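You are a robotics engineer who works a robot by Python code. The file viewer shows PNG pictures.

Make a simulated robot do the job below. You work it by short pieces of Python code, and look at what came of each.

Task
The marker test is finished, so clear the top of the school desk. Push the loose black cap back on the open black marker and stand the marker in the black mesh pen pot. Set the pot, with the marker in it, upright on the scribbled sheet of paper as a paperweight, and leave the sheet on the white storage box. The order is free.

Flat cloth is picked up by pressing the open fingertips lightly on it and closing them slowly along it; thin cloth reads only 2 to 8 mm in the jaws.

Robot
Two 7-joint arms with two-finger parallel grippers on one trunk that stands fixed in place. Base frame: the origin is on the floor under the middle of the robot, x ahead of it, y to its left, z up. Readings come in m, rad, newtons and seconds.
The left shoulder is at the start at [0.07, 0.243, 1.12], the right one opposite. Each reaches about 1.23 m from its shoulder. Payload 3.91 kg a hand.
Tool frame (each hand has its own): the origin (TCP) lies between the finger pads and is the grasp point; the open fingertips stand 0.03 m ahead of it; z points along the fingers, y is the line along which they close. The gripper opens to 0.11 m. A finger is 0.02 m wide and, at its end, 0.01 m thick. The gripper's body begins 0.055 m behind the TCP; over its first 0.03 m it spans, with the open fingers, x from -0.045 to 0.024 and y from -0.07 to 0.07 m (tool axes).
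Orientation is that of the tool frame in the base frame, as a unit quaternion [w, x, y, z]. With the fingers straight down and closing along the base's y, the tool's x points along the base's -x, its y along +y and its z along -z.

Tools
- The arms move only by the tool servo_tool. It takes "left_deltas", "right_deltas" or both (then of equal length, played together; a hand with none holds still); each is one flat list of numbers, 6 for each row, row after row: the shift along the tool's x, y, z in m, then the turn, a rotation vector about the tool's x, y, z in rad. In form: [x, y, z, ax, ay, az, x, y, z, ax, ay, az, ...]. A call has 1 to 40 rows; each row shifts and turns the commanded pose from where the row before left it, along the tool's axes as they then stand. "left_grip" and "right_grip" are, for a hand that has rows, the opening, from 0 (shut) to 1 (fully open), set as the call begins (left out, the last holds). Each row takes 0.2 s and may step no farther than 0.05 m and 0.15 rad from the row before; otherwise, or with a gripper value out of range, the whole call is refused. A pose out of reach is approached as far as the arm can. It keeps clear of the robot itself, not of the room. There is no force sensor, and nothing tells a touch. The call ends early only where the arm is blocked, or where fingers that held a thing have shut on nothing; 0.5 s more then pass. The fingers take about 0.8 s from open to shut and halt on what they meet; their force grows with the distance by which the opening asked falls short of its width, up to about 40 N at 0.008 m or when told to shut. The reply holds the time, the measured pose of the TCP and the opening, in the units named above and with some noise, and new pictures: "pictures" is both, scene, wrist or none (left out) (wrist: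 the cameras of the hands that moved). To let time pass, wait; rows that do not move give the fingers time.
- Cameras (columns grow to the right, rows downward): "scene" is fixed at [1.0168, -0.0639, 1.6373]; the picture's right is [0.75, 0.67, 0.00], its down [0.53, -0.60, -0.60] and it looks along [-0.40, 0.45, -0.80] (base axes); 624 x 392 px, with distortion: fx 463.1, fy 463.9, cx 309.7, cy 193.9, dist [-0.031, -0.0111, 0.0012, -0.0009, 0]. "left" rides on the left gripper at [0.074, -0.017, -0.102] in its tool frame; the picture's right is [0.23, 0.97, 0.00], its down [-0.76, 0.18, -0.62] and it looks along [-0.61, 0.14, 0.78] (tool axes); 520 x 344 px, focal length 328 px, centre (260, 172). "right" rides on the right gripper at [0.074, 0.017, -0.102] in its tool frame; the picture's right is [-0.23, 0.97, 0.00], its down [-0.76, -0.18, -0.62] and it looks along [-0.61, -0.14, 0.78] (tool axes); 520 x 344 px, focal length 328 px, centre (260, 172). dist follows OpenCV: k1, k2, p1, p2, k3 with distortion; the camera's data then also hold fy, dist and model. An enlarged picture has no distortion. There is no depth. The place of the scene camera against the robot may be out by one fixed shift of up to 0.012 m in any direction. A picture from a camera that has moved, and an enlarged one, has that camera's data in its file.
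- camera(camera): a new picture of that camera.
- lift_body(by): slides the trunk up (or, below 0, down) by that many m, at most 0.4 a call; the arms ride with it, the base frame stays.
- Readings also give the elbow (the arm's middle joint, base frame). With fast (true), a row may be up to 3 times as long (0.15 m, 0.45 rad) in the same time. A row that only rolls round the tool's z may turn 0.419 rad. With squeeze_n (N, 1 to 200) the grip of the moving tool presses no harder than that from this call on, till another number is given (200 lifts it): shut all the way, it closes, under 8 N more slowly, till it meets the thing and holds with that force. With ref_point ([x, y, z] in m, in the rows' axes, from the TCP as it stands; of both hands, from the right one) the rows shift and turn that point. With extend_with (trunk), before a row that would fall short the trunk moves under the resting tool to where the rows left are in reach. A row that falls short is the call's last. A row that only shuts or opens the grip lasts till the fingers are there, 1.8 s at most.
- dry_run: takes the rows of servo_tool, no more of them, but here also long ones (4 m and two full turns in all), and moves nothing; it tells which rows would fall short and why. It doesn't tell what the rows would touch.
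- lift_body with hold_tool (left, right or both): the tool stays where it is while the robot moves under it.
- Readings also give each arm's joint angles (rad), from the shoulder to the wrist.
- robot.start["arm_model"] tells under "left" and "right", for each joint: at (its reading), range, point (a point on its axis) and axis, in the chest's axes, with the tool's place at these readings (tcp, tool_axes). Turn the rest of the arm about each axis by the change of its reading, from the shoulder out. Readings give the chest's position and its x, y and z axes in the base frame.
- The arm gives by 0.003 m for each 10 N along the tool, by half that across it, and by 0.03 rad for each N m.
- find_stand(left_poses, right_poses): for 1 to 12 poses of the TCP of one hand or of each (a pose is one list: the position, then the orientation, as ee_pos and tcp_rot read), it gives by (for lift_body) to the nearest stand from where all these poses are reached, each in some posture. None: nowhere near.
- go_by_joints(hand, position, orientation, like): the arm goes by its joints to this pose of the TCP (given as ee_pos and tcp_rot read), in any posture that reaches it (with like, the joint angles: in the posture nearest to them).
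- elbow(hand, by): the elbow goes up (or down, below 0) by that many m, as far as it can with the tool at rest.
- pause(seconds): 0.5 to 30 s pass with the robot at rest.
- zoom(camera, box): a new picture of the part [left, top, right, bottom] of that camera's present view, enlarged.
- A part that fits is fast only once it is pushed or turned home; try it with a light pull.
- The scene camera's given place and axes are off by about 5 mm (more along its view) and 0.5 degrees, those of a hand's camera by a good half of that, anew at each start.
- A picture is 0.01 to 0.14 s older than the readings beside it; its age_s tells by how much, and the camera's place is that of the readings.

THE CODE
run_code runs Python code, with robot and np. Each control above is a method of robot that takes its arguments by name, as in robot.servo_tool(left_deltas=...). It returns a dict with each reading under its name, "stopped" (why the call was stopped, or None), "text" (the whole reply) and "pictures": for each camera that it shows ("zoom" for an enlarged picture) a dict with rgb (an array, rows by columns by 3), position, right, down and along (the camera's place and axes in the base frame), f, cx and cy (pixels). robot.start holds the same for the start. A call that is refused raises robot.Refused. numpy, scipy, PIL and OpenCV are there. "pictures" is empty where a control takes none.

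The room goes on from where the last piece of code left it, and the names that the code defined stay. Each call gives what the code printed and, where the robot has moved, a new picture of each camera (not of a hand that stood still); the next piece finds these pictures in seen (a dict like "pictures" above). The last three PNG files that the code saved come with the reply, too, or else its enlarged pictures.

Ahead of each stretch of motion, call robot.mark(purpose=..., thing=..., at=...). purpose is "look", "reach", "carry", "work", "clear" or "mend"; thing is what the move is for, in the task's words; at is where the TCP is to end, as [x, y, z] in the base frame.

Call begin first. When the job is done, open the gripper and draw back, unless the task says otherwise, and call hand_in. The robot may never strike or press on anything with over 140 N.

Request:
begin()

```text
The code runs in /workdir/runs/start0.
t: 0.0
left_ee_pos: [0.5909, 0.5466, 1.1218]
left_tcp_rot: [0.0, -0.001, 1.0, 0.0]
left_grip_width: 0.1101
left_joint angles: [1.194, 1.393, -0.74, 2.0, 1.702, -2.009, 0.609]
left_elbow: [0.1931, 0.7711, 1.1008]
right_ee_pos: [0.6404, -0.0288, 1.1223]
right_tcp_rot: [0.0, 0.0, 1.0, -0.001]
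right_grip_width: 0.11
right_joint angles: [1.517, 0.517, -1.101, 1.988, -1.435, 1.991, -1.655]
right_elbow: [0.5568, -0.4818, 1.1086]
trunk travel left (down, up): [-0.565, 0.375]
chest position: [0.0084, 0.0038, 1.1184]
chest axes: [[1.0, 0.0004, -0.0083], [-0.0004, 1.0, -0.0032], [0.0083, 0.0032, 1.0]]
at 0 s; pictures: scene, right, left
```

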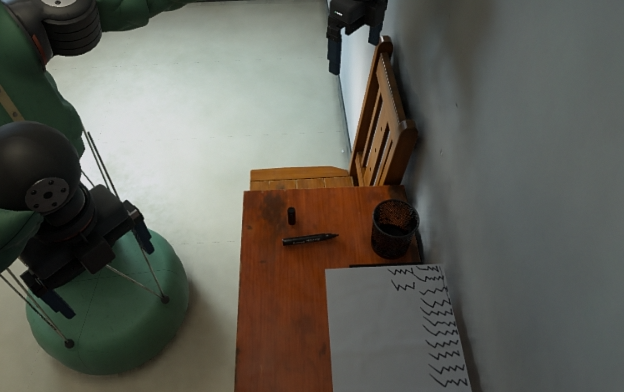

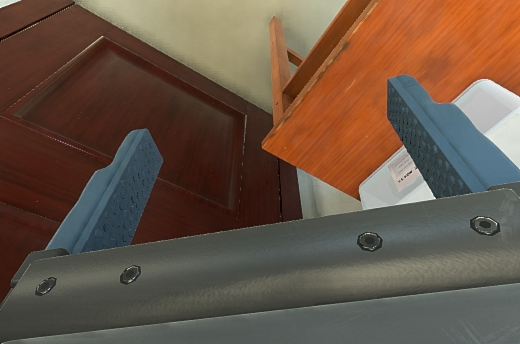

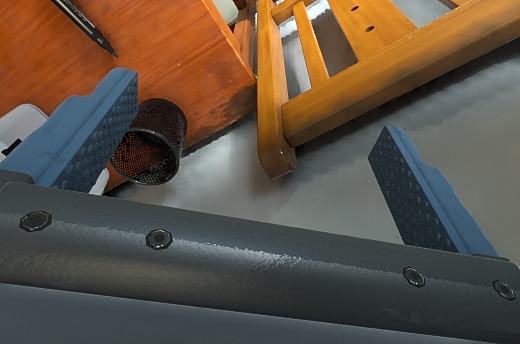

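```python
import json
from PIL import Image
print(robot.start.keys())
print(robot.start['arm_model'])
for k,v in robot.start['pictures'].items():
    print(k,{a:b for a,b in v.items() if a!='rgb'})
def save(p,name,s=1):
    im=Image.fromarray(np.asarray(p['rgb']).astype('uint8'))
    if s!=1: im=im.resize((int(im.width*s),int(im.height*s)),Image.LANCZOS)
    im.save(name)
save(robot.start['pictures']['scene'],'s.png',2)
z=robot.zoom(camera='scene',box=[260,185,364,265]);print(z['text'])
Z1=z['pictures']['zoom'];print({a:b for a,b in Z1.items() if a!='rgb'},Z1['rgb'].shape)
save(Z1,'z1.png')
z=robot.zoom(camera='scene',box=[340,180,460,290])
Z2=z['pictures']['zoom'];save(Z2,'z2.png')
```

```text
dict_keys(['stopped', 'text', 't', 'left_ee_pos', 'left_tcp_rot', 'left_grip_width', 'left_joint angles', 'left_elbow', 'right_ee_pos', 'right_tcp_rot', 'right_grip_width', 'right_joint angles', 'right_elbow', 'trunk travel left (down, up)', 'chest position', 'chest axes', 'pictures', 'arm_model'])
{'left': {'at': [1.19381, 1.39242, -0.74072, 2.00015, 1.70222, -2.00975, 0.60895], 'range': [[-1.15192, 2.96706], [-0.40143, 2.56563], [-2.56563, 2.56563], [0.03491, 2.51327], [-2.86234, 2.86234], [-2.00713, 2.00713], [-3.00197, 3.00197]], 'point': [[0.0607, 0.1523, 0.0017], [0.0607, 0.2389, 0.002], [0.0876, 0.3986, -0.0079], [0.1831, 0.7668, -0.0142], [0.3199, 0.7151, 0.0599], [0.5699, 0.5386, 0.2069], [0.5707, 0.5389, 0.1519]], 'axis': [[0.0, -1.0, -0.0032], [0.3605, -0.003, 0.9328], [-0.1654, -0.9843, 0.0608], [0.4342, -0.1281, -0.8917], [-0.7363, 0.5199, -0.4332], [-0.5714, -0.8205, -0.0135], [-0.0152, -0.0058, 0.9999]], 'slides': [False, False, False, False, False, False, False], 'tcp': [0.5727, 0.5397, 0.0169], 'tool_axes': [[-0.9999, -0.0004, -0.0152], [-0.0005, 1.0, 0.0058], [0.0152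, 0.0058, -0.9999]]}, 'right': {'at': [1.51617, 0.51697, -1.10183, 1.98758, -1.43553, 1.9909, -1.65492], 'range': [[-1.15192, 2.96706], [-0.40143, 2.56563], [-2.56563, 2.56563], [0.03491, 2.51327], [-2.86234, 2.86234], [-2.00713, 2.00713], [-3.00197, 3.00197]], 'point': [[0.0607, -0.1594, 0.0007], [0.0607, -0.2461, 0.0005], [0.2016, -0.3262, -0.0063], [0.5475, -0.4845, -0.0061], [0.5952, -0.3446, 0.065], [0.619, -0.0364, 0.2054], [0.6198, -0.0362, 0.1504]], 'axis': [[0.0, -1.0, -0.0032], [-0.0463, 0.0032, -0.9989], [0.8684, -0.494, -0.0419], [-0.1818, -0.3958, 0.9002], [0.0703, 0.9078, 0.4134], [-0.9964, 0.0838, -0.0145], [0.015, 0.0049, -0.9999]], 'slides': [False, False, False, False, False, False, False], 'tcp': [0.6219, -0.0355, 0.0154], 'tool_axes': [[-0.9999, -0.0002, -0.015], [-0.0003, 1.0, 0.0049], [0.015, 0.0049, -0.9999]]}}
scene {'position': array([ 1.0168, -0.0639,  1.6373]), 'right': array([0.7467, 0.6651, 0.    ]), 'down': array([ 0.532 , -0.5973, -0.6001]), 'along': array([-0.3992,  0.4481, -0.7999]), 'f': 463.1, 'cx': 309.7, 'cy': 193.9, 'fy': 463.9, 'dist': array([-0.031 , -0.0111,  0.0012, -0.0009,  0.    ]), 'model': 'radial', 'age_s': 0.045}
right {'position': array([ 0.5676, -0.0109,  1.2267]), 'right': array([ 0.2259,  0.9742, -0.0026]), 'down': array([ 0.7627, -0.1752,  0.6226]), 'along': array([ 0.606 , -0.1426, -0.7826]), 'f': 328.3, 'cx': 260.0, 'cy': 172.0, 'age_s': 0.029}
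left {'position': array([0.5191, 0.53  , 1.2258]), 'right': array([-2.290e-01,  9.735e-01,  8.000e-04]), 'down': array([0.7611, 0.1786, 0.6236]), 'along': array([ 0.6068,  0.1434, -0.7817]), 'f': 328.3, 'cx': 260.0, 'cy': 172.0, 'age_s': 0.055}
4.86 times; it has an f, cx and cy of its own
{'position': array([ 1.0168, -0.0639,  1.6373]), 'right': array([0.7467, 0.6651, 0.    ]), 'down': array([ 0.532 , -0.5973, -0.6001]), 'along': array([-0.3992,  0.4481, -0.7999]), 'f': 2250.1, 'cx': 300.5, 'cy': 43.0, 'age_s': 0.045} (388, 624, 3)
at 0 s; pictures: s.png, z1.png, z2.png
```

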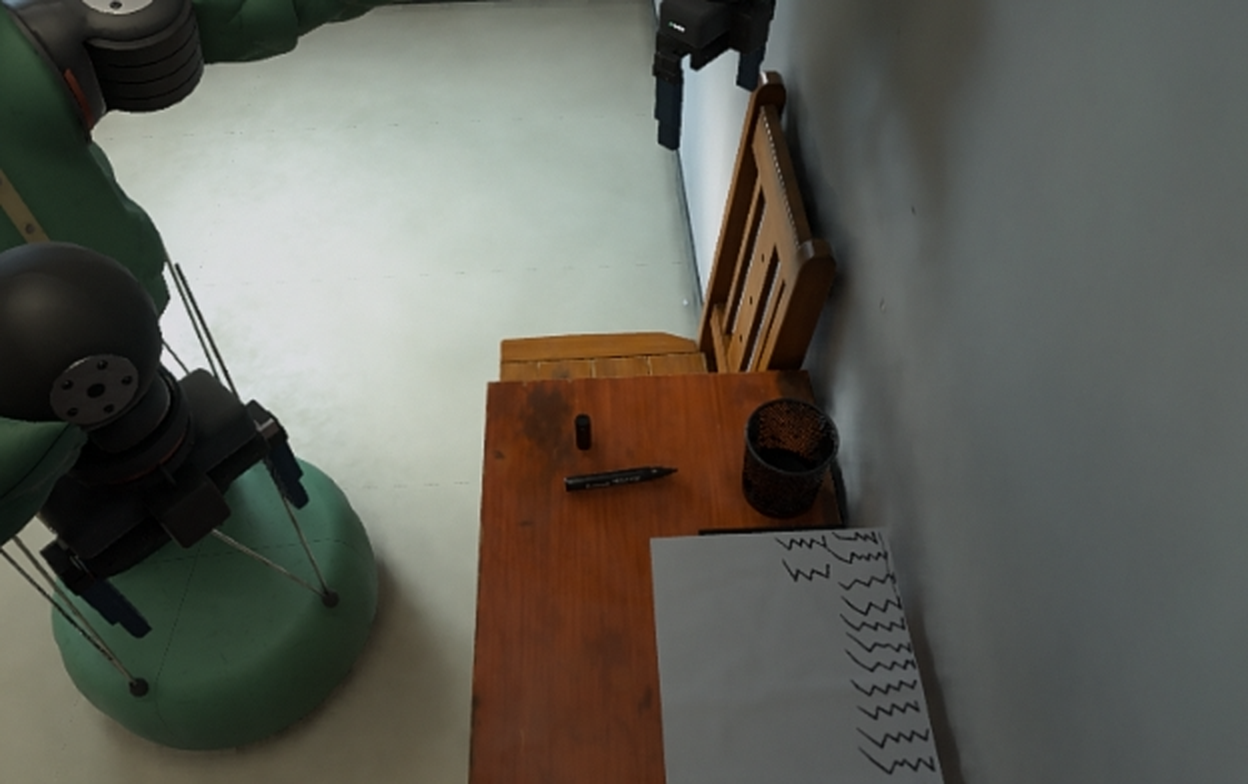

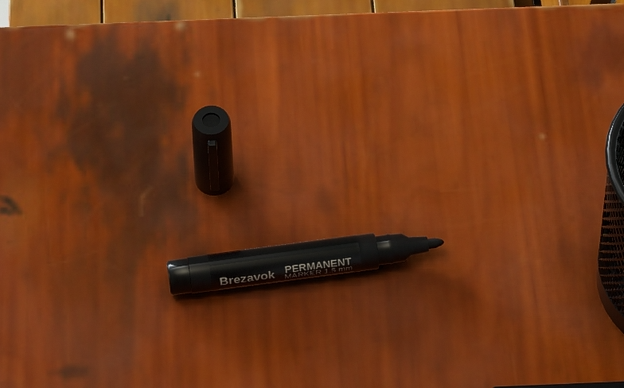

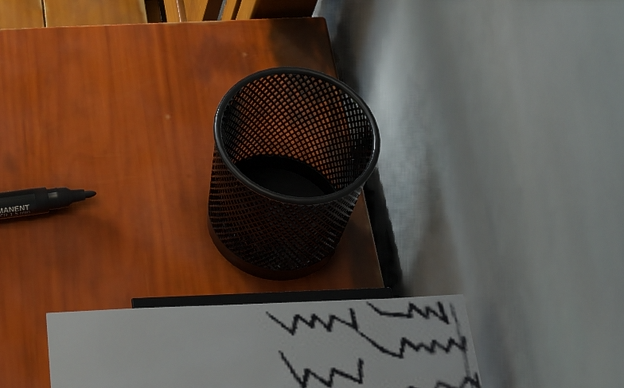

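```python
z=robot.zoom(camera='scene',box=[266,195,318,235]);Z3=z['pictures']['zoom'];save(Z3,'z3.png',1.5);print(z['text'])
L0=robot.camera(camera='left')['pictures']['left'];save(L0,'l.png',2)
R0=robot.camera(camera='right')['pictures']['right'];save(R0,'r.png',2)
```

```text
9.72 times; it has an f, cx and cy of its own
at 0 s; pictures: z3.png, l.png, r.png
```

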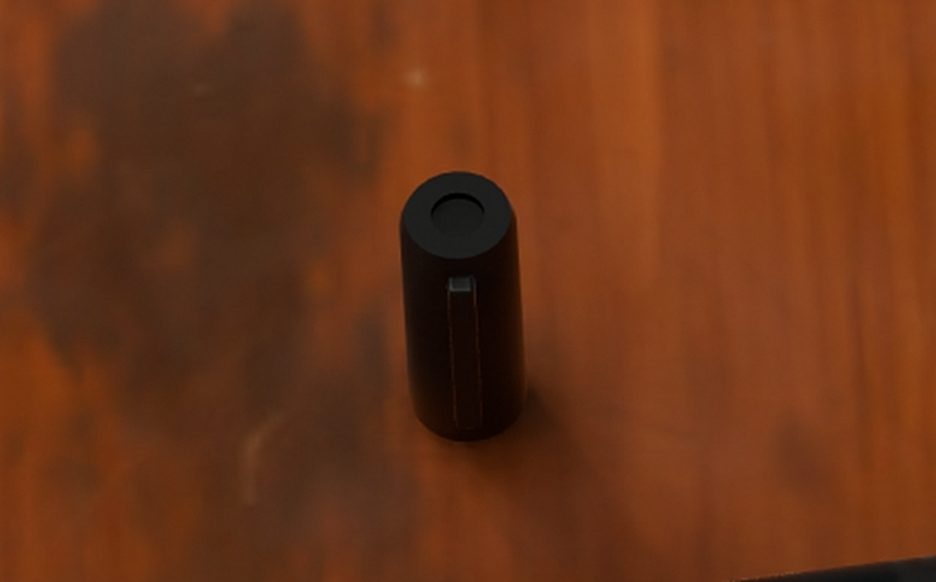

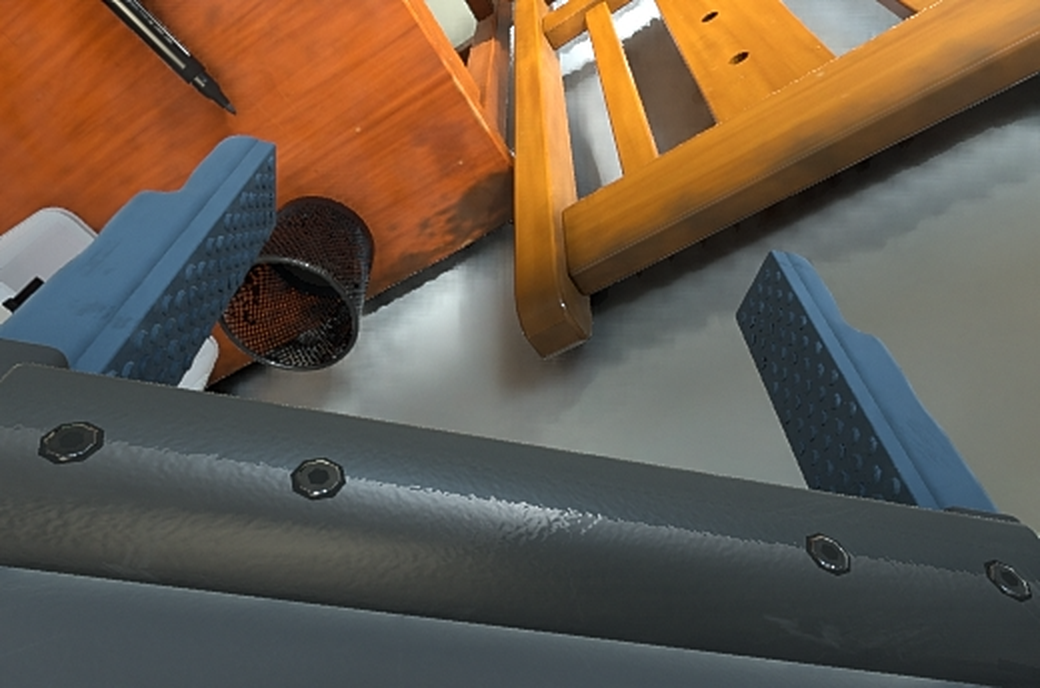

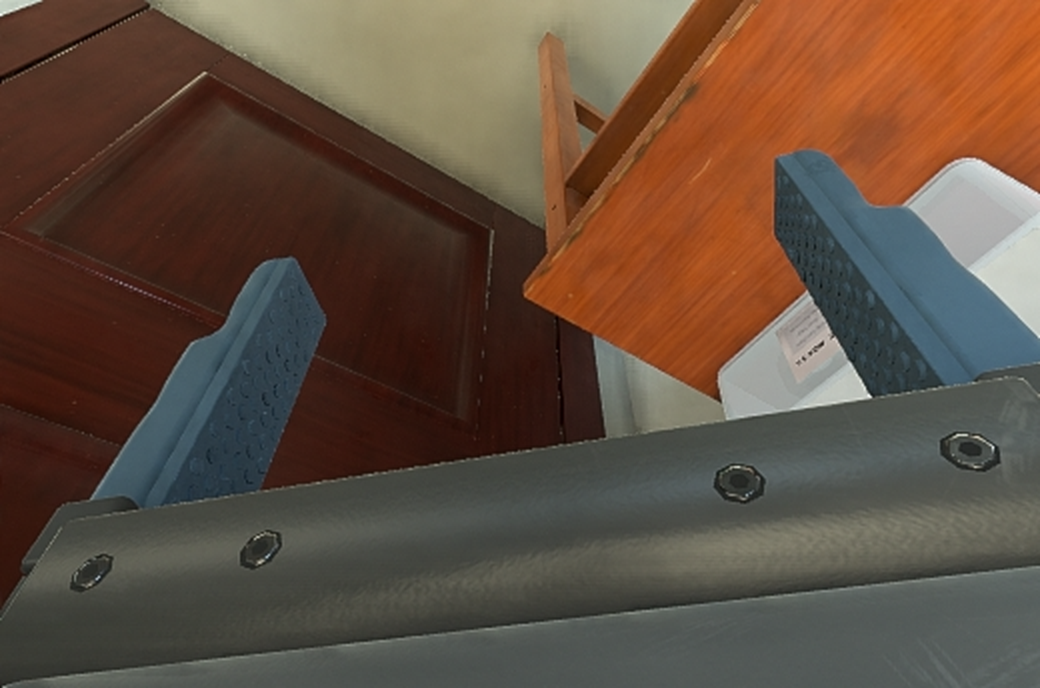

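```python
import cv2
from scipy.spatial.transform import Rotation as Rot
def ray(p,u,v):
    if 'dist' in p and p.get('dist') is not None:
        K=np.array([[p['f'],0,p['cx']],[0,p['fy'],p['cy']],[0,0,1]])
        x,y=cv2.undistortPoints(np.array([[[u,v]]],float),K,np.array(p['dist']))[0,0]
    else: x,y=(u-p['cx'])/p['f'],(v-p['cy'])/p['f']
    d=np.array(p['along'])+x*np.array(p['right'])+y*np.array(p['down'])
    return np.array(p['position']),d/np.linalg.norm(d)
def tri(*rs):
    A=np.zeros((3,3));b=np.zeros(3)
    for o,d in rs:
        M=np.eye(3)-np.outer(d,d);A+=M;b+=M@o
    x=np.linalg.solve(A,b)
    return x,[round(float(np.linalg.norm(np.cross(x-o,d))),4) for o,d in rs]
def onz(p,u,v,z):
    o,d=ray(p,u,v);return o+d*(z-o[2])/d[2]
def proj(p,X):
    d=np.array(X)-p['position'];x,y=d@p['right']/(d@p['along']),d@p['down']/(d@p['along'])
    if p.get('dist') is not None:
        k1,k2,p1,p2,k3=p['dist'];r2=x*x+y*y;s=1+k1*r2+k2*r2*r2
        x,y=x*s+2*p1*x*y+p2*(r2+2*x*x),y*s+p1*(r2+2*y*y)+2*p2*x*y
        return np.array([p['cx']+p['f']*x,p['cy']+p['fy']*y])
    return np.array([p['cx']+p['f']*x,p['cy']+p['f']*y])
np.set_printoptions(precision=4,suppress=True)
S0=robot.start['pictures']['scene']
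print('tip',tri(ray(Z1,443,242),ray(L0,117.5,56)))
print('corner',tri(ray(Z2,325,17),ray(L0,256,80)))
print('pot rim ctr',tri(ray(Z2,297,136),ray(L0,146,157)))
zl=robot.zoom(camera='left',box=[40,0,260,200]);ZL1=zl['pictures']['zoom'];save(ZL1,'zl1.png',2);print(zl['text'])
z=robot.zoom(camera='scene',box=[300,250,510,392]);Z4=z['pictures']['zoom'];save(Z4,'z4.png',1.5)
zl=robot.zoom(camera='right',box=[340,60,520,220]);ZR1=zl['pictures']['zoom'];save(ZR1,'zr1.png',2);print(zl['text'])
```

```text
tip (array([0.7119, 0.3768, 0.7806]), [0.0019, 0.0019])
corner (array([0.7229, 0.5811, 0.7637]), [0.0161, 0.0161])
pot rim ctr (array([0.8043, 0.4386, 0.868 ]), [0.0028, 0.0028])
1.72 times; it has an f, cx and cy of its own
2.15 times; it has an f, cx and cy of its own
at 0 s; pictures: zl1.png, z4.png, zr1.png
```

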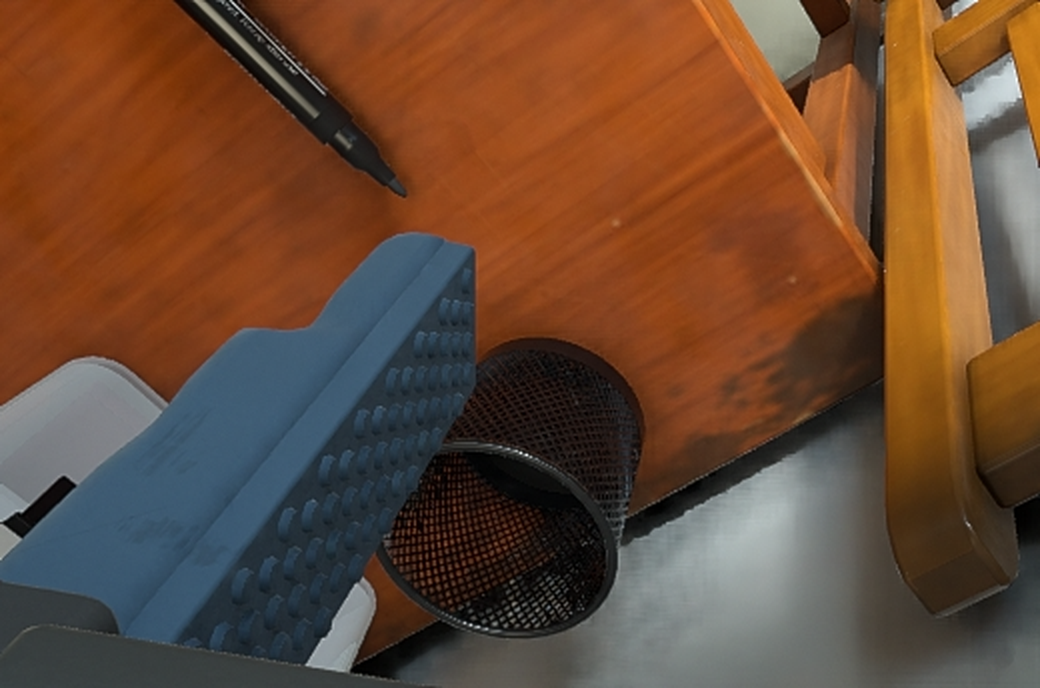

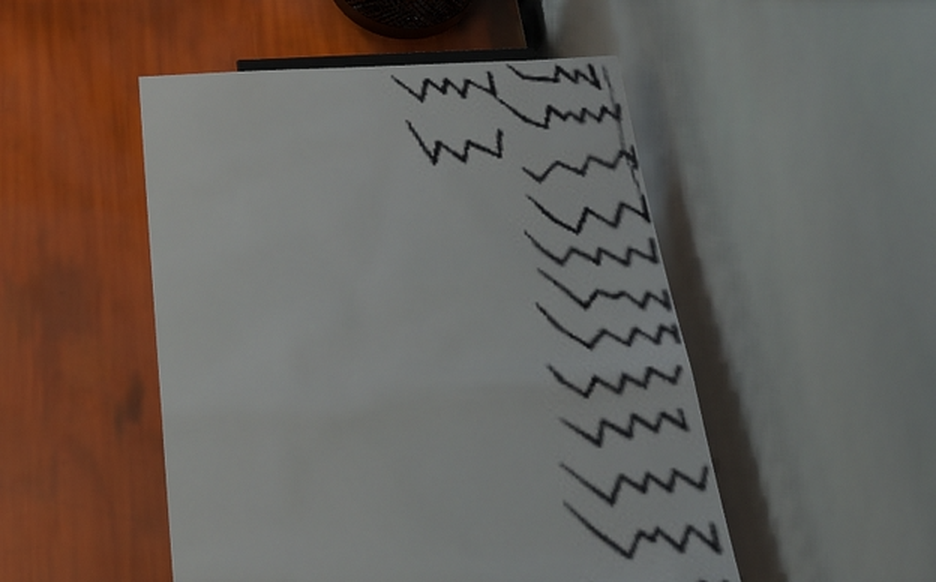

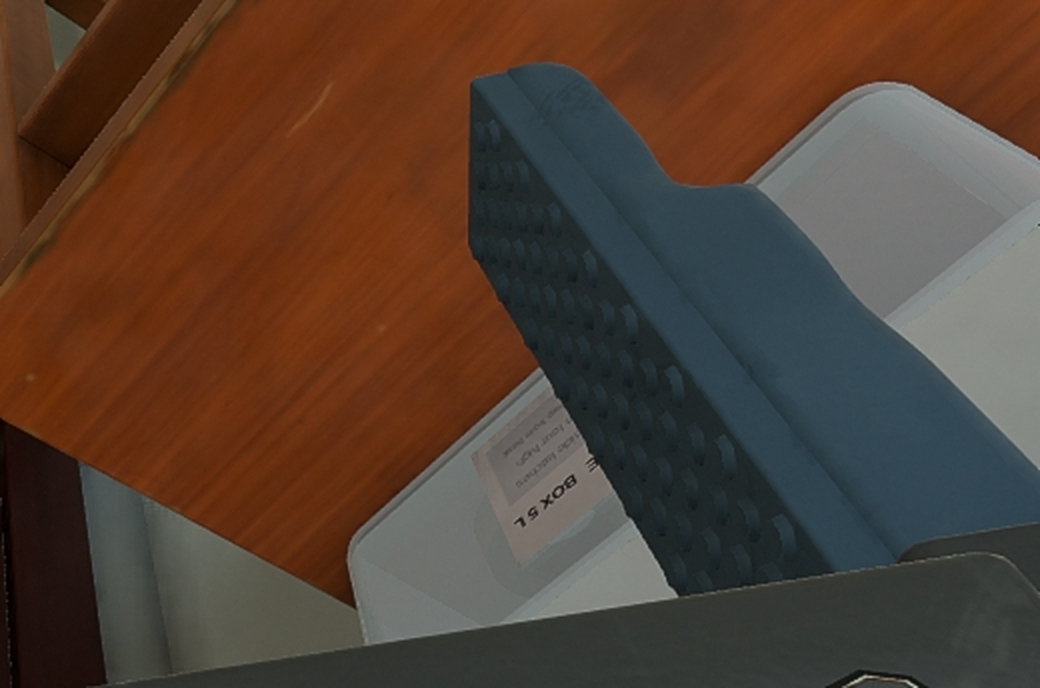

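```python
print('dot',tri(ray(Z1,543,137),ray(ZL1,308,111.5)))
print('dot2',tri(ray(Z2,233,68),ray(ZL1,396,140)))
print('tip',tri(ray(Z1,443.5,242),ray(ZL1,203,98)))
print('shoulder',tri(ray(Z1,377,250),ray(ZL1,166,64)))
for zt in (0.76,0.77):
    print(zt)
    print('marker tail',onz(Z1,169,278,zt+.009),'shoulder',onz(Z1,377,250,zt+.009),'tip',onz(Z1,443.5,242,zt+.009))
    print('cap base',onz(Z3,469/1.5,395/1.5,zt))
    print('desk corners',onz(S0,244,191,zt),onz(S0,403,185,zt),onz(S0,235,391,zt),onz(R0,262,146,zt),onz(R0,359,200,zt),onz(Z2,385,289,zt))
    print('pot base',onz(Z2,277,222,zt))
for zs in (.88,.9,.92):
    print(zs,onz(Z4,139/1.5,77/1.5,zs),onz(Z4,614/1.5,56/1.5,zs),onz(Z4,174/1.5,581/1.5,zs),onz(Z4,741/1.5,581/1.5,zs))
```

```text
dot (array([0.7078, 0.4569, 0.7727]), [0.0027, 0.0027])
dot2 (array([0.715 , 0.5269, 0.7646]), [0.0081, 0.0081])
tip (array([0.7126, 0.3772, 0.7809]), [0.0024, 0.0024])
shoulder (array([0.6928, 0.3523, 0.7826]), [0.0009, 0.0009])
0.76
marker tail [0.627  0.2853 0.769 ] shoulder [0.6869 0.3583 0.769 ] tip [0.7066 0.3815 0.769 ]
cap base [0.6022 0.3414 0.76  ]
desk corners [0.4565 0.33   0.76  ] [0.7289 0.597  0.76  ] [0.7734 0.0069 0.76  ] [ 0.8744 -0.0798  0.76  ] [1.04   0.0762 0.76  ] [0.8774 0.4501 0.76  ]
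pot base [0.8009 0.445  0.76  ]
0.77
marker tail [0.6314 0.2812 0.779 ] shoulder [0.6907 0.3534 0.779 ] tip [0.7102 0.3764 0.779 ]
cap base [0.607  0.3367 0.77  ]
desk corners [0.4628 0.3255 0.77  ] [0.7322 0.5894 0.77  ] [0.7762 0.0061 0.77  ] [ 0.8679 -0.0783  0.77  ] [1.0299 0.0743 0.77  ] [0.879  0.4442 0.77  ]
pot base [0.8034 0.4392 0.77  ]
0.88 [0.7734 0.2512 0.88  ] [0.9277 0.4029 0.88  ] [0.9231 0.0969 0.88  ] [1.0849 0.241  0.88  ]
0.9 [0.7798 0.2429 0.9   ] [0.9301 0.3905 0.9   ] [0.9255 0.0926 0.9   ] [1.0831 0.233  0.9   ]
0.92 [0.7863 0.2345 0.92  ] [0.9324 0.3782 0.92  ] [0.928  0.0884 0.92  ] [1.0813 0.2249 0.92  ]
at 0 s; pictures: none, as the robot has not moved
```

```python
n=np.array([.70,.714,0])
for uv in [(329,20),(340,80),(350,150)]:
    X=onz(S0,*uv,0.0);print(X,X@n)
print('chair post top',tri(ray(S0,409,127),ray(L0,277,167)))
z=robot.zoom(camera='scene',box=[300,60,440,200]);Z5=z['pictures']['zoom'];save(Z5,'z5.png',1.5)
# cap height
b=onz(Z3,469/1.5,395/1.5,.772);o,d=ray(Z3,458/1.5,215/1.5)
print(b,tri((o,d),(b,np.array([0,0,1.]))))
dist=(b-o)@Z3['along'];print('cap dia',119/1.5/Z3['f']*(dist-.03))
print('marker dia',35/Z1['f']*((np.array([.65,.3,.78])-o)@Z1['along']))
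print('pot dia',166/Z2['f']*((np.array([.804,.439,.868])-o)@Z1['along']))
import inspect
print([m for m in dir(robot) if not m.startswith('_')])
```

```text
[-0.606   1.9382  0.    ] 0.9597082782870368
[-0.1914  1.5402  0.    ] 0.9657497144442804
[0.1694 1.1758 0.    ] 0.9581644352242976
chair post top (array([0.7155, 0.5914, 0.954 ]), [0.0049, 0.0049])
[0.6079 0.3358 0.772 ] (array([0.6079, 0.3358, 0.8202]), [0.0001, 0.0001])
cap dia 0.017708112394345152
marker dia 0.015480891827029912
pot dia 0.09427568876618198
['Refused', 'start']
at 0 s; pictures: z5.png
```

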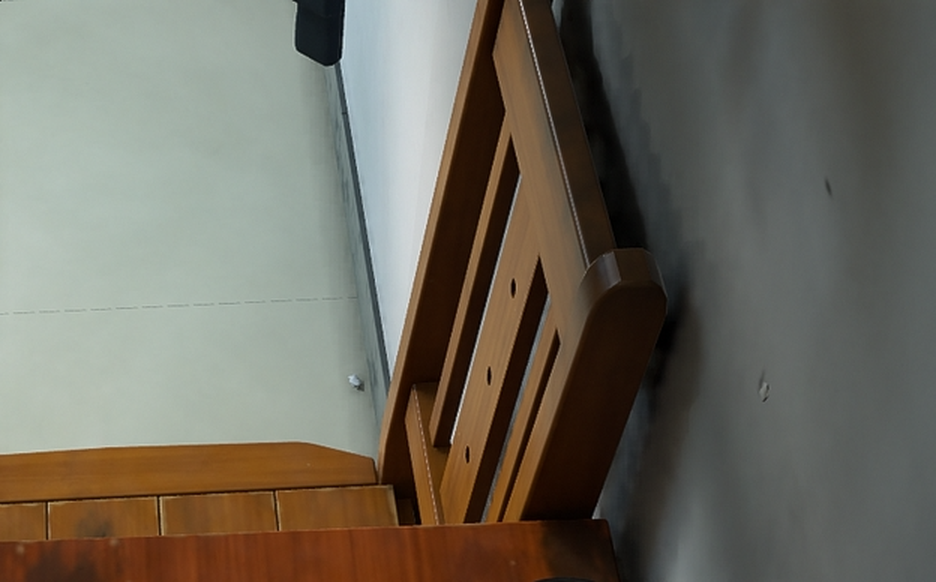

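```python
from scipy.spatial.transform import Slerp
def q2R(q): return Rot.from_quat([q[1],q[2],q[3],q[0]])
def R2q(R): x,y,z,w=R.as_quat();return [w,x,y,z]
DOWN=q2R([0,0,1,0])
def yaw(d): return Rot.from_euler('z',d,degrees=True)*DOWN
last=robot.start
def meas(h,r=None):
    r=r or last
    return np.array(r[h+'_ee_pos']),q2R(r[h+'_tcp_rot'])
cmd={h:meas(h) for h in('left','right')}
def bez(P,s):
    P=[np.array(p,float) for p in P]
    while len(P)>1: P=[a*(1-s)+b*s for a,b in zip(P[:-1],P[1:])]
    return P[0]
def ease(t,a=.25):
    v=1/(1-a)
    return v*t*t/(2*a) if t<a else (1-v*(1-t)**2/(2*a) if t>1-a else v*(t-a/2))
def path(start,p1,R1=None,via=(),n=None,vmax=.035,wmax=.11,rs=(0,1)):
    p0,R0=start;R1=R0 if R1 is None else R1
    P=[p0,*via,p1];sl=Slerp([0,1],Rot.concatenate([R0,R1]))
    def mk(n):
        out=[]
        for i in range(1,n+1):
            s=min(1,ease(i/n));out.append((bez(P,s),sl(float(np.clip((s-rs[0])/(rs[1]-rs[0]),0,1)))))
        return out
    if n: return mk(n)
    for n in range(2,41):
        o=mk(n);r=np.array(rows(start,o)).reshape(-1,6)
        if np.linalg.norm(r[:,:3],axis=1).max()<=vmax and np.linalg.norm(r[:,3:],axis=1).max()<=wmax: break
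    return o
def rows(start,poses):
    p,R=start;o=[]
    for p1,R1 in poses:
        o+=list(R.inv().apply(p1-p))+list((R.inv()*R1).as_rotvec());p,R=p1,R1
    return [float(x) for x in o]
def show(r):
    print('t',r['t'],'stopped',r['stopped'])
    for h in('left','right'):
        p,R=meas(h,r);print(h,p,'err',p-cmd[h][0],'rot err',(R*cmd[h][1].inv()).as_rotvec(),'grip',r[h+'_grip_width'],'q',r[h+'_joint angles'],'elb',r[h+'_elbow'])
def go(left=None,right=None,dry=False,**kw):
    global last
    a={}
    if left: a['left_deltas']=rows(cmd['left'],left)
    if right: a['right_deltas']=rows(cmd['right'],right)
    if dry:
        r=robot.dry_run(**a);print(r['text']);return r
    r=robot.servo_tool(**a,**kw);last=r
    if left: cmd['left']=left[-1]
    if right: cmd['right']=right[-1]
    show(r);return r
CAP=np.array([.607,.337,.772])
pl=path(cmd['left'],np.array([.607,.337,.875]),yaw(-45),via=[[.607,.337,1.04]],rs=(0,.85))
print(len(pl));go(left=pl+path(pl[-1],np.array([.607,.337,.82])),dry=True)
pr=path(cmd['right'],np.array([.66,.316,.80]),yaw(50),via=[[.66,.316,1.04]],rs=(0,.85));go(right=pr,dry=True)
```

```text
15
every row is in reach
every row is in reach
at 0 s; pictures: scene
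```

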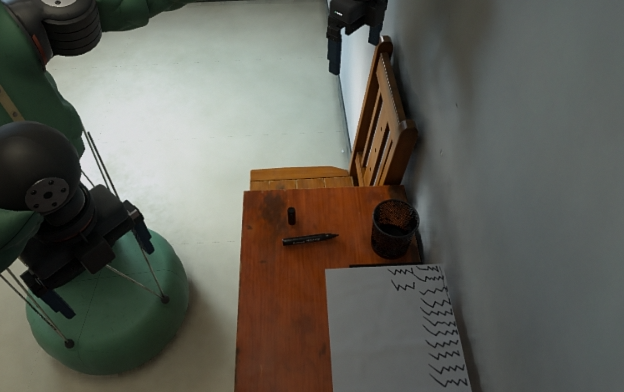

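```python
robot.mark(purpose='reach',thing='loose black cap',at=[.607,.337,.82])
r=go(left=pl,left_grip=.45,pictures='both')
L1=r['pictures']['left'];S1=r['pictures']['scene']
print(proj(L1,CAP),proj(L1,CAP+[0,0,.048]))
save(L1,'l.png',2)
Z6=robot.zoom(camera='scene',box=[230,160,360,260])['pictures']['zoom'];save(Z6,'z6.png',2)
```

```text
t 4.1 stopped None
left [0.6055 0.3359 0.8781] err [-0.0015 -0.0011  0.0031] rot err [-0.0052 -0.0022 -0.0005] grip 0.049 q [1.005, 1.154, -1.012, 2.206, 1.405, -1.719, 0.192] elb [0.2899, 0.7246, 1.0039]
right [ 0.6403 -0.0291  1.1223] err [-0.0001 -0.0003  0.    ] rot err [0. 0. 0.] grip 0.11 q [1.517, 0.515, -1.103, 1.988, -1.435, 1.993, -1.653] elb [0.557, -0.4807, 1.1112]
[260.5211  60.955 ] [260.4426  93.7705]
at 4 s; pictures: scene, left, l.png, z6.png
```

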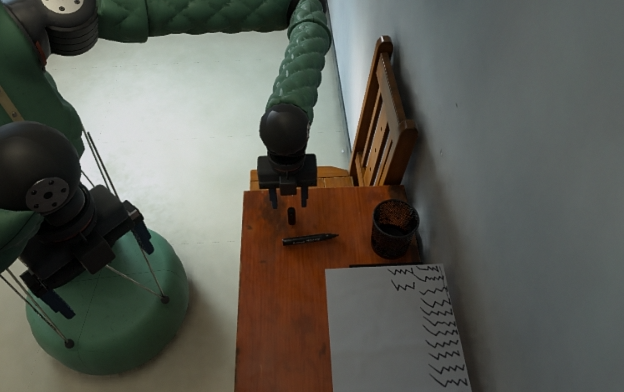

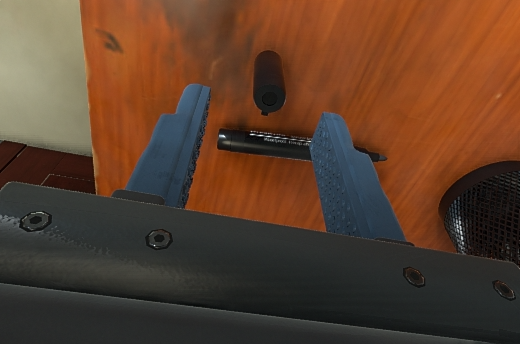

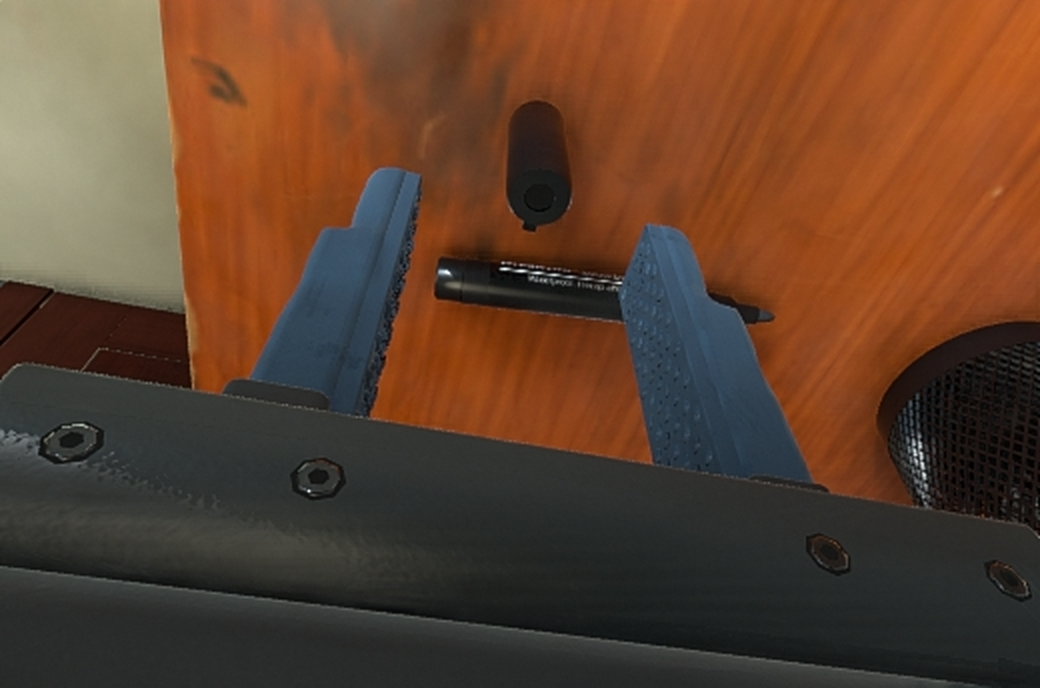

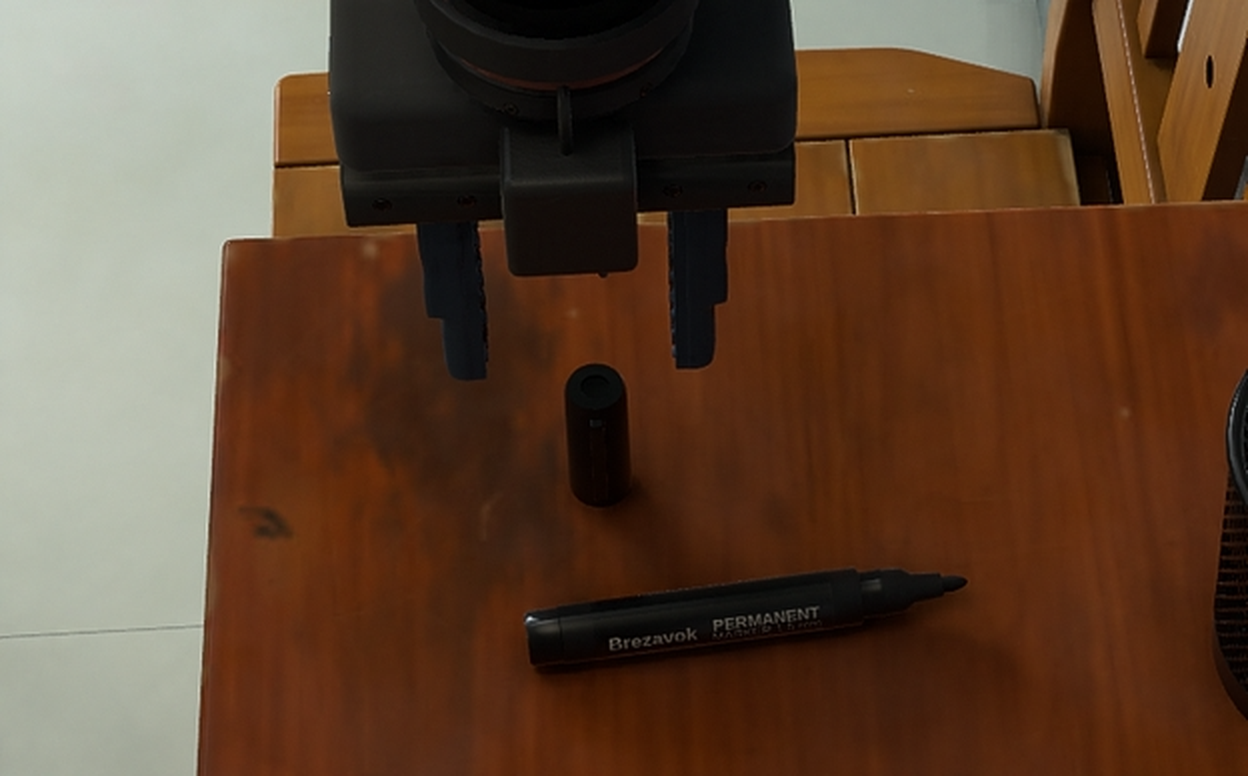

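```python
c=robot.camera(camera='left');print(c['text'],c.keys());L1=c['pictures']['left'];print({a:b for a,b in L1.items() if a!='rgb'})
def bright(p,name,s=2,g=.55):
    a=(255*(np.asarray(p['rgb'])/255.)**g);save({'rgb':a},name,s)
ZL2=robot.zoom(camera='left',box=[175,40,395,180])['pictures']['zoom'];bright(ZL2,'a.png',2,.8)
Z7=robot.zoom(camera='scene',box=[260,185,330,229])['pictures']['zoom'];bright(Z7,'b.png',2)
```

```text
taken dict_keys(['stopped', 'text', 'taken', 'pictures'])
{'position': array([0.543 , 0.3768, 0.9804]), 'right': array([ 0.5269,  0.8499, -0.0021]), 'down': array([ 0.6652, -0.4109,  0.6235]), 'along': array([ 0.5291, -0.3299, -0.7819]), 'f': 328.3, 'cx': 260.0, 'cy': 172.0, 'age_s': 0.033}
at 4 s; pictures: a.png, b.png
```

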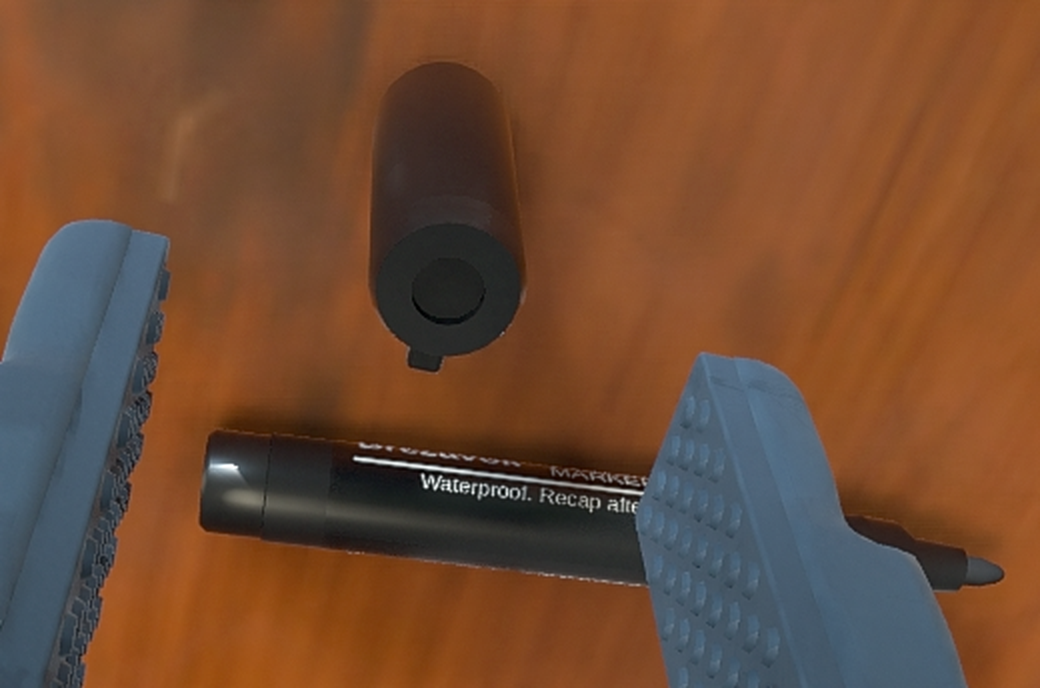

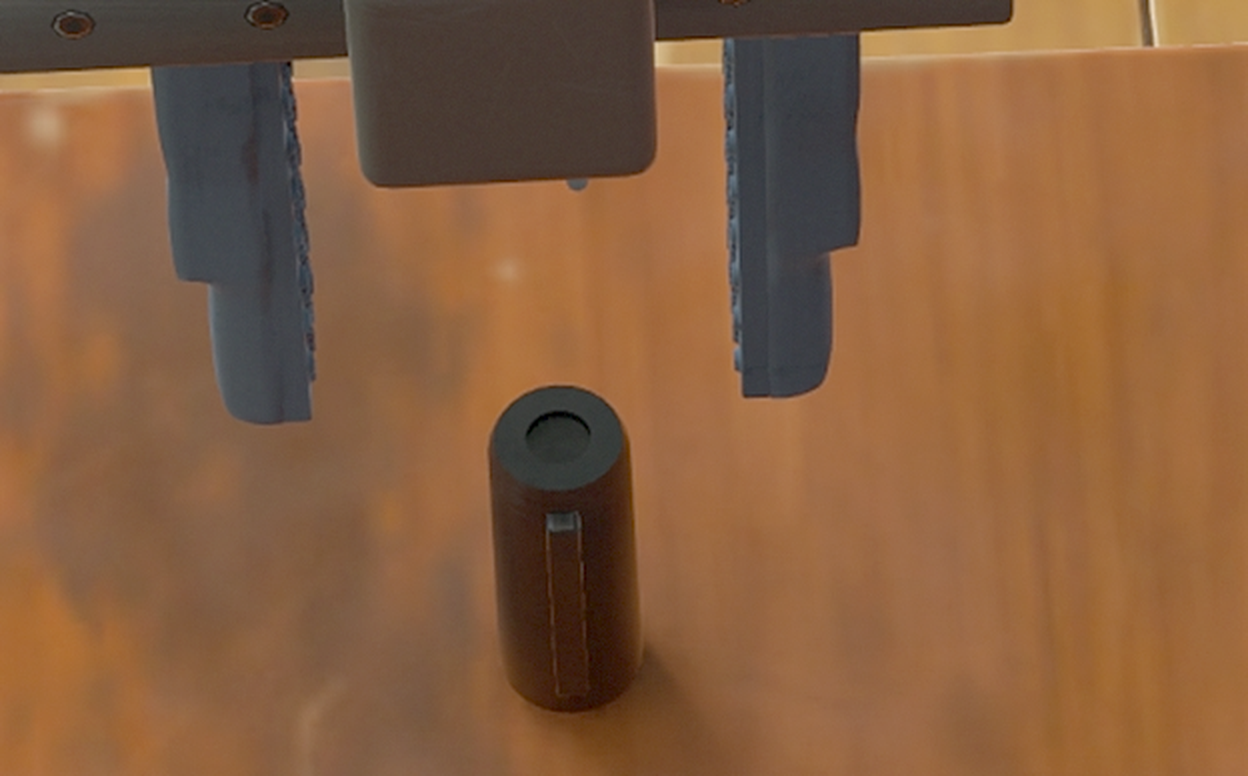

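```python
from scipy.optimize import least_squares
def camR(p): return Rot.from_matrix(np.array([p['right'],p['down'],p['along']]).T)
def mount(r,h):
    p,R=meas(h,r);c=r['pictures'][h];return R.inv().apply(c['position']-p),R.inv()*camR(c)
for rr,h in((robot.start,'left'),(r,'left'),(robot.start,'right')):
    m=mount(rr,h);print(m[0],m[1].as_matrix().T.ravel())
rL1=r
def corr(p,c):
    R=camR(p);q=dict(p);q['position']=p['position']+R.apply(c[:3]);M=(R*Rot.from_rotvec(c[3:])).as_matrix()
    q['right'],q['down'],q['along']=M.T;return q
# obs: (cam, pic, uv, point, sigma px)
OBS=[('left',ZL2,(224,145),'captop',1),('scene',Z7,(279,218.5),'captop',1.5),
('left',ZL2,(501.5,287),'tip',1),('scene',Z1,(443.8,242),'tip',1),('left',ZL1,(203,98),'tip',1.5),
('left',ZL2,(101.5,240),'tail',2),('scene',Z1,(168.5,279),'tail',2),
('left',L1,(499,95.5),'dot',1),('scene',Z1,(543,137),'dot',1),('left',ZL1,(308,111.5),'dot',1.5),
('left',L1,(111,41.5),'knot',2),('scene',Z6,(132.5,260.5),'knot',2),
('left',L0,(146,157),'pot',2),('scene',Z2,(297,136),'pot',2)]
FOBS=[('left',ZL2,(84,118.5),rL1,'left',1,-1,1.5),('left',ZL2,(350.5,176),rL1,'left',1,1,1.5),('left',ZL2,(318,255),rL1,'left',-1,1,2),
('scene',Z7,(155.5,210),rL1,'left',-1,-1,2),('scene',Z7,(371.5,198.5),rL1,'left',-1,1,2)]
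def BA():
    names=sorted({o[3] for o in OBS});x0=list(np.zeros(18))+[.008,.001,.03]
    for nm in names: x0+=list(tri(*[ray(o[1],*o[2]) for o in OBS if o[3]==nm])[0])
    ci={'scene':0,'left':6,'right':12}
    def res(x):
        o=[]
        for cam,p,uv,nm,s in OBS:
            i=21+3*names.index(nm);o+=list((proj(corr(p,x[ci[cam]:ci[cam]+6]),x[i:i+3])-uv)/s)
        for cam,p,uv,rr,h,sx,sy,s in FOBS:
            P,R=meas(h,rr);X=P+R.apply([sx*x[18],sy*(rr[h+'_grip_width']/2+x[19]),x[20]])
            o+=list((proj(corr(p,x[ci[cam]:ci[cam]+6]),X)-uv)/s)
        o+=list(x[:18]/np.array([.005,.005,.008]+[.007]*3+([.002,.002,.003]+[.004]*3)*2))
        o+=list((x[18:21]-[.008,.001,.03])/[.002,.001,.001])
        return np.array(o)
    s=least_squares(res,x0,x_scale=.001);x=s.x;sd=np.sqrt(np.diag(np.linalg.inv(s.jac.T@s.jac)))
    print(np.round(s.fun,1));C={k:x[i:i+6] for k,i in ci.items()};print(C,x[18:21])
    PT={nm:x[21+3*i:24+3*i] for i,nm in enumerate(names)}
    for i,nm in enumerate(names):print(nm,PT[nm],sd[21+3*i:24+3*i])
    return C,PT
C,PT=BA()
```

```text
[ 0.0718 -0.0165 -0.104 ] [ 0.2271  0.9739 -0.0008 -0.7615  0.177  -0.6236 -0.6071  0.1422  0.7818]
[ 0.0726 -0.0155 -0.1026] [ 0.2289  0.9735 -0.0012 -0.764   0.1789 -0.6199 -0.6032  0.1428  0.7847]
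[ 0.0728  0.0177 -0.1044] [-0.2259  0.9742  0.0006 -0.7627 -0.1764 -0.6222 -0.606  -0.141   0.7828]
[-0.  -0.   0.1 -0.   0.3  0.1 -0.3  0.3  0.  -0.5  0.1  0.  -0.2  0.
 -0.3  0.3  0.2 -0.2  0.4 -0.5 -0.4 -0.1  0.4  0.1  0.   0.  -0.   0.
 -0.1  0.1 -0.5 -0.2  0.3  0.3 -0.2 -0.4  0.1  0.2 -0.  -0.4 -0.2  0.6
  0.3  0.3 -1.6  0.5 -0.2  0.7 -0.2  0.7 -0.  -0.  -0.   0.  -0.   0.
  0.7  0.1  0.3]
{'scene': array([-0.0002, -0.0019, -0.0013,  0.0041,  0.0019,  0.0023]), 'left': array([-0.0031,  0.001 , -0.0007,  0.0026, -0.0006,  0.0027]), 'right': array([-0., -0., -0.,  0., -0.,  0.])} [0.0094 0.0011 0.0303]
captop [0.6075 0.3386 0.8274] [0.0003 0.0003 0.0011]
dot [0.7058 0.4571 0.7803] [0.0009 0.0009 0.0015]
knot [0.5457 0.266  0.7799] [0.0009 0.001  0.0022]
pot [0.8021 0.4385 0.8739] [0.0017 0.0019 0.0029]
tail [0.6316 0.2832 0.7875] [0.0007 0.0007 0.0015]
tip [0.7104 0.3779 0.788 ] [0.0008 0.0006 0.0013]
at 4 s; pictures: none, as the robot has not moved
```

```python
print(rL1['pictures']['left']['position'],[robot.camera(camera='left')['pictures']['left']['position'] for i in range(4)])
tgt=np.array([.6075,.3386,.829])
off=meas('left')[0]-cmd['left'][0]
robot.mark(purpose='reach',thing='loose black cap',at=list(tgt))
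r=go(left=path(cmd['left'],tgt-off*.5,n=5),pictures='both')
print(meas('left')[0]-tgt)
ZL3=robot.zoom(camera='left',box=[175,60,395,200])['pictures']['zoom'];bright(ZL3,'a.png',2,.8)
Z8=robot.zoom(camera='scene',box=[260,185,330,229])['pictures']['zoom'];bright(Z8,'b.png',2)
print(mount(r,'left')[0])
```

```text
[0.543  0.3768 0.9804] [array([0.543 , 0.3768, 0.9804]), array([0.543 , 0.3768, 0.9804]), array([0.543 , 0.3768, 0.9804]), array([0.543 , 0.3768, 0.9804])]
t 5.4 stopped None
left [0.6066 0.3379 0.8297] err [-0.0016 -0.0013  0.0022] rot err [-0.0045 -0.0003 -0.0005] grip 0.049 q [0.944, 1.152, -1.044, 2.189, 1.335, -1.658, 0.175] elb [0.2835, 0.7232, 0.9873]
right [ 0.6402 -0.0291  1.1223] err [-0.0002 -0.0003  0.    ] rot err [0. 0. 0.] grip 0.11 q [1.517, 0.515, -1.103, 1.988, -1.435, 1.993, -1.653] elb [0.557, -0.4807, 1.1112]
[-0.0009 -0.0007  0.0007]
[ 0.0729 -0.0169 -0.1038]
at 5 s; pictures: scene, left, a.png, b.png
```

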